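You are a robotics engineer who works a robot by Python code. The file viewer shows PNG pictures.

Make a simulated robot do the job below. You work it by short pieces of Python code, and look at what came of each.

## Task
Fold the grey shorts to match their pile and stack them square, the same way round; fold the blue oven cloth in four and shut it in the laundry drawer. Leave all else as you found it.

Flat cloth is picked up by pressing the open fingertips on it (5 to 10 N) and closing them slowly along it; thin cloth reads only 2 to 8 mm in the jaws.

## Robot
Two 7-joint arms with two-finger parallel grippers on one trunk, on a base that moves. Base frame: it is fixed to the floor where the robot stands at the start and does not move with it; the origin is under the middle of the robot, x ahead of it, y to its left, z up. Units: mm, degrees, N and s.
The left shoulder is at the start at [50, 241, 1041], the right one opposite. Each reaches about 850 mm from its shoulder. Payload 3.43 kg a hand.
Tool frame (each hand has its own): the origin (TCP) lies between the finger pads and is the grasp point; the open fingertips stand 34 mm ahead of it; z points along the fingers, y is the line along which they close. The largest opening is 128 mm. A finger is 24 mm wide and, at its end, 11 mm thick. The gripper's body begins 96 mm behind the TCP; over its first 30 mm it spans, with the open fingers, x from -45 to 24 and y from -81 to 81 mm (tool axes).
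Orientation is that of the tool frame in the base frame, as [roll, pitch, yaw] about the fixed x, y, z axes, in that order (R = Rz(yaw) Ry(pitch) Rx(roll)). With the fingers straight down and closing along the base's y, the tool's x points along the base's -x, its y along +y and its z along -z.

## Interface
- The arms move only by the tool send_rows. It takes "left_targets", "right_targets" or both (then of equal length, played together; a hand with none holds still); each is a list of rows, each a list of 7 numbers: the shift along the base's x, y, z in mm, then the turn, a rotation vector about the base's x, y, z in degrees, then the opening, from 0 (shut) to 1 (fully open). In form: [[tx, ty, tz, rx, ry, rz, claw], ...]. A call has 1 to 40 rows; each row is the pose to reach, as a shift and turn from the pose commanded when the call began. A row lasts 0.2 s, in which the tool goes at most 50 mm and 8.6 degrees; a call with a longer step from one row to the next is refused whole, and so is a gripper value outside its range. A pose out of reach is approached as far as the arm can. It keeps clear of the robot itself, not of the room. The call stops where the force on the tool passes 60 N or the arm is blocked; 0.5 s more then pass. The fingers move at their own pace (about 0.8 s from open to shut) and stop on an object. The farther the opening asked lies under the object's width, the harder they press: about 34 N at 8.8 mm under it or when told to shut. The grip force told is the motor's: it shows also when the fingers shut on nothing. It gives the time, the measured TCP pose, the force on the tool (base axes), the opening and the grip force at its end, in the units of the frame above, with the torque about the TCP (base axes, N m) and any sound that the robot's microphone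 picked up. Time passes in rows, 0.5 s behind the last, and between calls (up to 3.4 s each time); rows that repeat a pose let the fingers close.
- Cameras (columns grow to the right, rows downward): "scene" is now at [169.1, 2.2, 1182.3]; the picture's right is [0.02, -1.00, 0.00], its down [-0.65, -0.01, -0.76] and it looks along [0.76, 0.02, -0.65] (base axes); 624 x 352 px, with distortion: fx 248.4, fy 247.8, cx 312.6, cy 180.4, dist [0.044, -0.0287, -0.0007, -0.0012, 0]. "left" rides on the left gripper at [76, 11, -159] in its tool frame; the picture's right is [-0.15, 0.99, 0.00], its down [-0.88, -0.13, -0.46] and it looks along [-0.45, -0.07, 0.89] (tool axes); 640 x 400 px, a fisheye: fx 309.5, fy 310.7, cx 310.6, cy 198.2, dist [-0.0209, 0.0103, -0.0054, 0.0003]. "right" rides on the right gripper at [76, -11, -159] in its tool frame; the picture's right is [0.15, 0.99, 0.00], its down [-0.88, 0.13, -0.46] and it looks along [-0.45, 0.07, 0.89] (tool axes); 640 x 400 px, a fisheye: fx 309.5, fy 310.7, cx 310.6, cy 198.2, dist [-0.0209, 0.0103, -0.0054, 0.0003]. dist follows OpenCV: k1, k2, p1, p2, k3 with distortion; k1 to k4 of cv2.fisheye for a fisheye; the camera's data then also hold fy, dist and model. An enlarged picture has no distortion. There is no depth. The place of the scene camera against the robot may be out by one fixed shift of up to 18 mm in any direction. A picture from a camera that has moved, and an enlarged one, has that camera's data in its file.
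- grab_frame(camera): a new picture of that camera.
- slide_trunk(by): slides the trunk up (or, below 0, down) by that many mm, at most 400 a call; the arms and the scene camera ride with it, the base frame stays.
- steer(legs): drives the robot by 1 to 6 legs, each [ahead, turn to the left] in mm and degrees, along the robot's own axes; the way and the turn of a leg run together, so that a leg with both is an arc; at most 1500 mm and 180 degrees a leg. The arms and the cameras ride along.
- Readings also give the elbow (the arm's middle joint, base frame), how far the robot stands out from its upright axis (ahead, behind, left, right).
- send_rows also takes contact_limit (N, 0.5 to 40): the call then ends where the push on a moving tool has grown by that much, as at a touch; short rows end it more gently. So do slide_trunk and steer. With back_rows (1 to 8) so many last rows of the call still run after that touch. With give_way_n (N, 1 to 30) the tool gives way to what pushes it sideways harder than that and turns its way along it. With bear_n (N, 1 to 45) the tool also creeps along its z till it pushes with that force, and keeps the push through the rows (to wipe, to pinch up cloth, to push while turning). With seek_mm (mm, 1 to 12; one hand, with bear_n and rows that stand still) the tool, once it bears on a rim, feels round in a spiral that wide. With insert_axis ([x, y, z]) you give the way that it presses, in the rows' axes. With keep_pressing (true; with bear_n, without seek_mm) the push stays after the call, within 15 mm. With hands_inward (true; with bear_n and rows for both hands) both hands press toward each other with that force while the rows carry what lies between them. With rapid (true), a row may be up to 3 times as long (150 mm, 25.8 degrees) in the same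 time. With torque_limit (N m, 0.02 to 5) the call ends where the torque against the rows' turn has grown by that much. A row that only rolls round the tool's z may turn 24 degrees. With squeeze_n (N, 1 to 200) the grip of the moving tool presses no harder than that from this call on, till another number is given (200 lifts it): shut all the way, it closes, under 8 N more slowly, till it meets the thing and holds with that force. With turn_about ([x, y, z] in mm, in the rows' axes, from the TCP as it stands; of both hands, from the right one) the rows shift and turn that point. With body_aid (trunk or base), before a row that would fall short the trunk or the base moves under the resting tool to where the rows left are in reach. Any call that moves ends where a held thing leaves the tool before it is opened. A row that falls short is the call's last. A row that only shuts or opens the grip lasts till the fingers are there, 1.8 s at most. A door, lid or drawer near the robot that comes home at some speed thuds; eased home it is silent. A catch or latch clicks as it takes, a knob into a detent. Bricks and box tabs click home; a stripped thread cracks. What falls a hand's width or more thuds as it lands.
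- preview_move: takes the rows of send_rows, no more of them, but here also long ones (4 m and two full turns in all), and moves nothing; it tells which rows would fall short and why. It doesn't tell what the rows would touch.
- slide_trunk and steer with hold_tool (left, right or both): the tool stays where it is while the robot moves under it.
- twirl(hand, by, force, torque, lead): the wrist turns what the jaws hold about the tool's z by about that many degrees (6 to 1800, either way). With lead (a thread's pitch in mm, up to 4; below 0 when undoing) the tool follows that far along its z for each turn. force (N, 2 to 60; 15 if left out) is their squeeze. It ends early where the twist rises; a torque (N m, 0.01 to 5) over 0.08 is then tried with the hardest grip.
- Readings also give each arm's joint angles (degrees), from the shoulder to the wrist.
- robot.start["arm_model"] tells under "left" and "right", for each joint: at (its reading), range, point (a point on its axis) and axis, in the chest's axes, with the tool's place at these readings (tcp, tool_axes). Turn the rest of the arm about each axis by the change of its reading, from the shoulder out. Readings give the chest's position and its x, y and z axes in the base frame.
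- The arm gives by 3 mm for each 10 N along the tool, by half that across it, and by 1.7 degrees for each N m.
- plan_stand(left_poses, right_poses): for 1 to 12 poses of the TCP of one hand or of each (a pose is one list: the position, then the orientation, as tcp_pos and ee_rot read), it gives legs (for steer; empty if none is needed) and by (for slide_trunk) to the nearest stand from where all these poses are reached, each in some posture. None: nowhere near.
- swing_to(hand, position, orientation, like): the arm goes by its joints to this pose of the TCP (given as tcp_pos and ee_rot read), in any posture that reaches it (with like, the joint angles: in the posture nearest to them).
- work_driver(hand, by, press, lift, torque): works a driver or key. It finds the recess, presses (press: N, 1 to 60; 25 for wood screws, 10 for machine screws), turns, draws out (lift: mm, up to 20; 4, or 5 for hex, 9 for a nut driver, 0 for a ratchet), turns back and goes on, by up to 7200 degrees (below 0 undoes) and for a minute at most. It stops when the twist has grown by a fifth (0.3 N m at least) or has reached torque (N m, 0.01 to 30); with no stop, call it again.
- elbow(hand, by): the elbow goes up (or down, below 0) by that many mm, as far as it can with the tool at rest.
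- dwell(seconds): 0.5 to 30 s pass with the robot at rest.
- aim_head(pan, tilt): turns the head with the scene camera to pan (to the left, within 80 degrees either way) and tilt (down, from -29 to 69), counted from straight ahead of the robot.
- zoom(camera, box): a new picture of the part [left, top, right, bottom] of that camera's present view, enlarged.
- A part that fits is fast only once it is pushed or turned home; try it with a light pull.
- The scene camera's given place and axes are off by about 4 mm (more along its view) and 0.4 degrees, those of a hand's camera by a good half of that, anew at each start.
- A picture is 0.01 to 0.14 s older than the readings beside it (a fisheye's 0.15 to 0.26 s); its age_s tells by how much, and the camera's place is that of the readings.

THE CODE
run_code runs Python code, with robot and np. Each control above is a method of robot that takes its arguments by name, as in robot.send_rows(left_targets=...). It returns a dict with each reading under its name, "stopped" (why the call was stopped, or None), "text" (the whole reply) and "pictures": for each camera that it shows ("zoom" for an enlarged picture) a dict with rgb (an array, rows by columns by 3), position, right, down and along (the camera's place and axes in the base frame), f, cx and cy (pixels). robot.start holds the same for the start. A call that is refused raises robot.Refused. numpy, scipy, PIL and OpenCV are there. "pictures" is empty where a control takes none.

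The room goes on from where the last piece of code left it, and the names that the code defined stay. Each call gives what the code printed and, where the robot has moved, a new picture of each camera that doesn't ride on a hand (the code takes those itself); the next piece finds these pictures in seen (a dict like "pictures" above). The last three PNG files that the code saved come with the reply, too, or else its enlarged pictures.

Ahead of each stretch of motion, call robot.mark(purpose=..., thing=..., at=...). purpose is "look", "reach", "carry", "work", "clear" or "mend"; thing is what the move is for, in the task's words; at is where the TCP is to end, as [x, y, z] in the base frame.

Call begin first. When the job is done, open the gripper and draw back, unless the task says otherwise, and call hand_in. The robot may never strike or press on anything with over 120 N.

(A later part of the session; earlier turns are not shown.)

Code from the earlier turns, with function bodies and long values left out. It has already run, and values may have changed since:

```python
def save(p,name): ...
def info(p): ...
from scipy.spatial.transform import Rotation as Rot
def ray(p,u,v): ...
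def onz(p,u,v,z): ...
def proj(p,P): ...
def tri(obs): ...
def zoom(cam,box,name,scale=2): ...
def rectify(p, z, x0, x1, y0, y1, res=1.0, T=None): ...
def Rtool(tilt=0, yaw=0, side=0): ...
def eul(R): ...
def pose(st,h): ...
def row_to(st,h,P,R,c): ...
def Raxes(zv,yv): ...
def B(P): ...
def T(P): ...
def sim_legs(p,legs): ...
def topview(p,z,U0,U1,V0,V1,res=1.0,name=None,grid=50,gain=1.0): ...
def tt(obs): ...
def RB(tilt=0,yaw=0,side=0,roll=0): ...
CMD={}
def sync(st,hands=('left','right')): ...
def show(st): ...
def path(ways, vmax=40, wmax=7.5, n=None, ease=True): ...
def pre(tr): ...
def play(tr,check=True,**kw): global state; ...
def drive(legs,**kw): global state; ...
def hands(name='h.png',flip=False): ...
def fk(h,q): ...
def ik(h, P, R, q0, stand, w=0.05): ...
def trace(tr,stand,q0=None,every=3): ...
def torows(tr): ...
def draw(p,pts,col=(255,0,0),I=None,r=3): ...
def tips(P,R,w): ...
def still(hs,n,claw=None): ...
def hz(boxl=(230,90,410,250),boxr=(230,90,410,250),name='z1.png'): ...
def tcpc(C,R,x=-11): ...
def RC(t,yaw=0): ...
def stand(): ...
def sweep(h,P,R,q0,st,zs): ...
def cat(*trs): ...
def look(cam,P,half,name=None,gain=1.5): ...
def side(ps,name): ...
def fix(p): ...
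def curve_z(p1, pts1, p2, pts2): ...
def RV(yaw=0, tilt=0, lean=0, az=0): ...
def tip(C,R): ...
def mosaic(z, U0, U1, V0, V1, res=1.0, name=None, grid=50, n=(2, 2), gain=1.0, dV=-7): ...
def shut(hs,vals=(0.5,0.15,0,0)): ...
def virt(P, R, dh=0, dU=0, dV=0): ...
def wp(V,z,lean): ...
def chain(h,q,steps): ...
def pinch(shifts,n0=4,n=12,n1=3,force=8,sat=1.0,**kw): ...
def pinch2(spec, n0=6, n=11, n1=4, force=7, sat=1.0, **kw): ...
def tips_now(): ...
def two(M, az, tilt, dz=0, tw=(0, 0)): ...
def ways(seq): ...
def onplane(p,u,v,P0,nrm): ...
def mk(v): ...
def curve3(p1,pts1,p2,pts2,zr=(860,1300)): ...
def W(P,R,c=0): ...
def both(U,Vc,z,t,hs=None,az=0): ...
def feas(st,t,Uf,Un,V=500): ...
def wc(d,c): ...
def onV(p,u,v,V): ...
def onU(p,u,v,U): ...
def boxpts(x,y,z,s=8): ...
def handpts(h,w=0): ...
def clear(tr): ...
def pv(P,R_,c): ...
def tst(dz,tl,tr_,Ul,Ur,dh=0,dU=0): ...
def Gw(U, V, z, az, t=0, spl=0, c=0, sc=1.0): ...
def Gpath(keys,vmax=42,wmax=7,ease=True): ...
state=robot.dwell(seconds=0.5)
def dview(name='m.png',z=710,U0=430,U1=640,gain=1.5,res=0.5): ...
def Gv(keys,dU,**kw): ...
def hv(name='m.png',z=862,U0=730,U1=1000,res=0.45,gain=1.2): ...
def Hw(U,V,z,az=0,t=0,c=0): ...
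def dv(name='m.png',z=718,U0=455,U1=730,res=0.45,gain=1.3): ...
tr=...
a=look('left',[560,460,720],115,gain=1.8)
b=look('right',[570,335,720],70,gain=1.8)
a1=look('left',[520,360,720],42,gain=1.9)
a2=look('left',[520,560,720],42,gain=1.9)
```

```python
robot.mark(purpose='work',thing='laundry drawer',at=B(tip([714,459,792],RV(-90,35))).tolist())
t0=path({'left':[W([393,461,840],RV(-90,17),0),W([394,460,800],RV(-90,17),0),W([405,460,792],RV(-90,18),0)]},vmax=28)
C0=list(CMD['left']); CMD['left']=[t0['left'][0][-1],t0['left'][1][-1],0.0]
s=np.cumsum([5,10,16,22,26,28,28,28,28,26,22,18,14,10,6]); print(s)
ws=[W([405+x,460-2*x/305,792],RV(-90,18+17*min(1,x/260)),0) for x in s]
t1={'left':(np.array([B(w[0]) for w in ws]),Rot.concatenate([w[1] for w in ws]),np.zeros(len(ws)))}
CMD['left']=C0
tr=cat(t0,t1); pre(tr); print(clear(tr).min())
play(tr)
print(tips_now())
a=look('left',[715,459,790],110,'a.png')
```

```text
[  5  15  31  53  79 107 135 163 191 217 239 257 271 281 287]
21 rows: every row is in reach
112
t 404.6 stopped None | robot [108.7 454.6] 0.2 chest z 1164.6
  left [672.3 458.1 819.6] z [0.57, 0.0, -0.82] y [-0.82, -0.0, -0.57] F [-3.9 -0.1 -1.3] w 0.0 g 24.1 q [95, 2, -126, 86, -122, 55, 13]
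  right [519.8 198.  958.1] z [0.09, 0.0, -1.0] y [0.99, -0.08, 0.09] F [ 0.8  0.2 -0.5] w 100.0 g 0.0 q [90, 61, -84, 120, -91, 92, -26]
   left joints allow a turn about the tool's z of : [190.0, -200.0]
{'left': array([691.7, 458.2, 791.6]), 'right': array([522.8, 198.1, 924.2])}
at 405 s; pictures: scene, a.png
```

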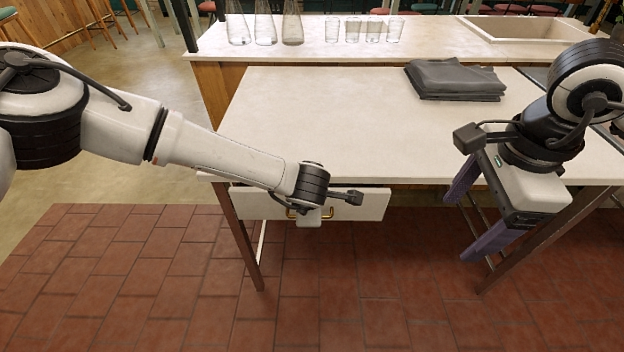

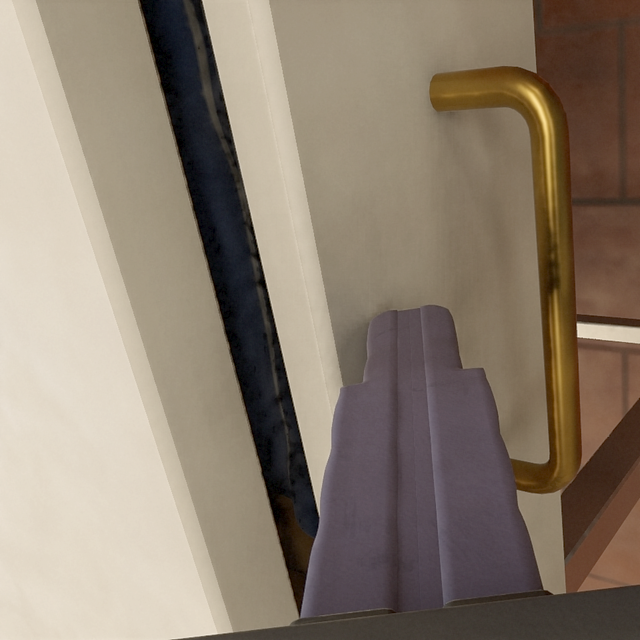

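```python
s=np.array([5,10,15,19,22,25,27.5,30,32.])
tr={'left':(CMD['left'][0]+s[:,None]*B([1,0,0]),Rot.concatenate([CMD['left'][1]]*len(s)),np.zeros(len(s)))}
play(tr,contact_limit=8)
print(tips_now()); print([l for l in state['text'].split('\n') if 'sound' in l or 'stopped' in l or 'heard' in l])
a=look('left',[715,459,790],110,'a.png')
```

```text
t 407.1 stopped stopped in row 9 (left hand): the force on the tool changed by as much as was asked; the commanded pose now lies on the row's line, as far along as the tool got | robot [108.8 454.6] 0.2 chest z 1164.5
  left [699.1 458.  820. ] z [0.56, 0.0, -0.83] y [-0.83, 0.0, -0.56] F [-5.3  0.5  0.3] w 0.0 g 24.2 q [94, 1, -125, 79, -119, 53, 6]
  right [519.6 197.9 958.2] z [0.09, 0.0, -1.0] y [0.99, -0.08, 0.09] F [ 0.5  0.  -0.5] w 100.0 g 0.1 q [90, 61, -84, 120, -91, 92, -26]
   left joints allow a turn about the tool's z of : [190.0, -200.0]
   heard : thud
   stopped in row 9 (left hand) : the force on the tool changed by as much as was asked; the commanded pose now lies on the row's line, as far along as the tool got
{'left': array([718.2, 458.1, 791.9]), 'right': array([522.6, 198.1, 924.3])}
['heard: thud', "stopped in row 9 (left hand): the force on the tool changed by as much as was asked; the commanded pose now lies on the row's line, as far along as the tool got"]
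at 407 s; pictures: scene, a.png
```

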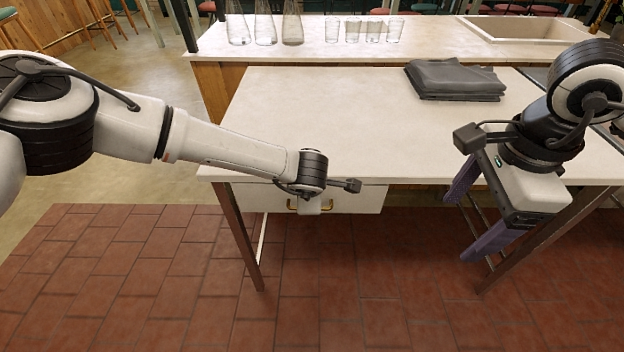

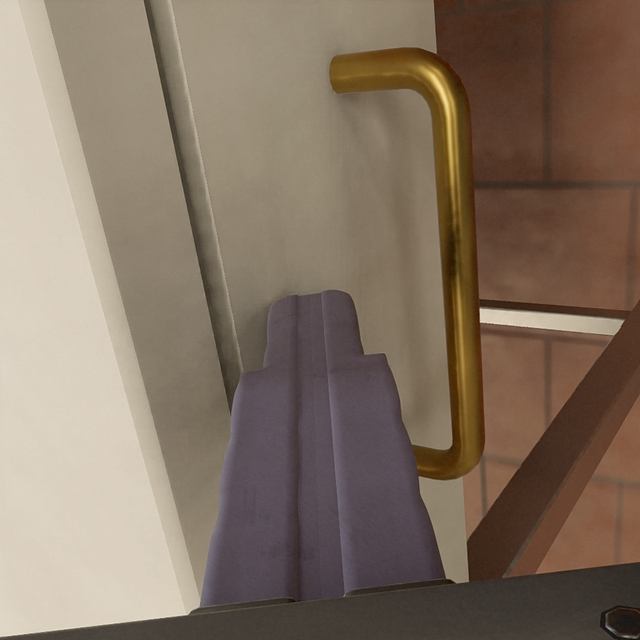

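```python
robot.mark(purpose='clear',thing='laundry drawer',at=B([530,680,960]).tolist())
tr=path({'left':[W([685,462,822],RV(-90,33),0),W([610,550,890],RV(-88,20),0.35),W([530,690,925],RV(-85,7),0.78)]},vmax=40)
pre(tr); play(tr)
ph=look('scene',[700,459,760],90,'s.png',gain=1.5)
mosaic(880,1000,1450,-330,160,0.6,'m.png',gain=1.5)
pp=look('scene',[1200,-90,880],60,'a.png',gain=1.8)
```

```text
11 rows: every row is in reach
t 410.5 stopped None | robot [108.7 454.6] 0.2 chest z 1164.4
  left [527.6 690.3 958.6] z [0.14, -0.0, -0.99] y [-0.99, -0.09, -0.14] F [-1.8  0.4  0.3] w 99.8 g 0.0 q [122, 52, -122, 120, -83, 71, -22]
  right [519.8 198.1 958.1] z [0.09, 0.0, -1.0] y [0.99, -0.08, 0.09] F [-0.1 -0.  -0.1] w 100.0 g 0.0 q [90, 61, -84, 120, -91, 92, -26]
   left joints allow a turn about the tool's z of : [150.0, -200.0]
at 410 s; pictures: scene, s.png, m.png, a.png
```

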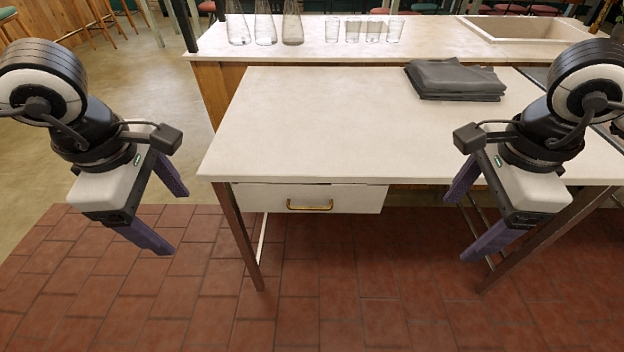

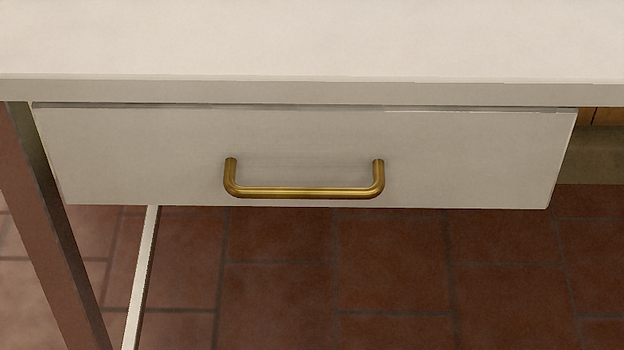

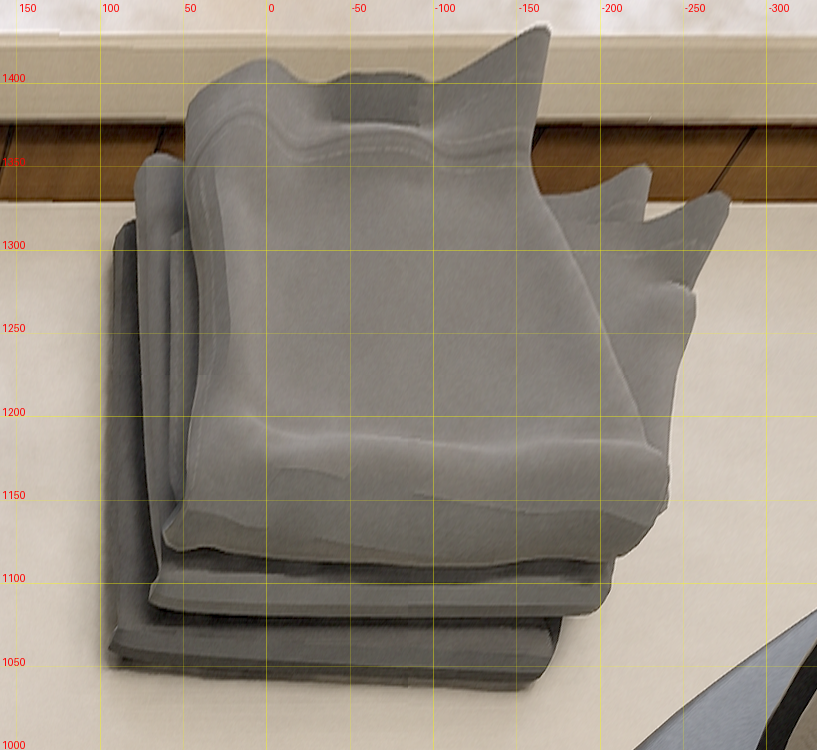

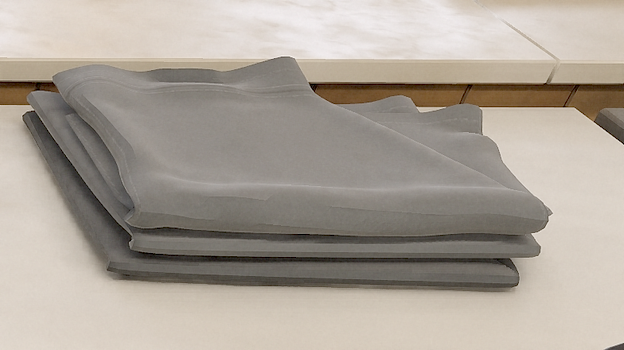

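```python
q=fix(ph)
print('bar',T(onz(q,305,193,753)).round(1),'posts',T(onz(q,231,161,753)).round(1),T(onz(q,378,163,753)).round(1))
```

```text
bar [690.8 458.3 753. ] posts [723.1 519.3 753. ] [722.  399.2 753. ]
at 410 s; pictures: none, as the robot has not moved
```

Request:
hand_in()

```text
Handed in.
```

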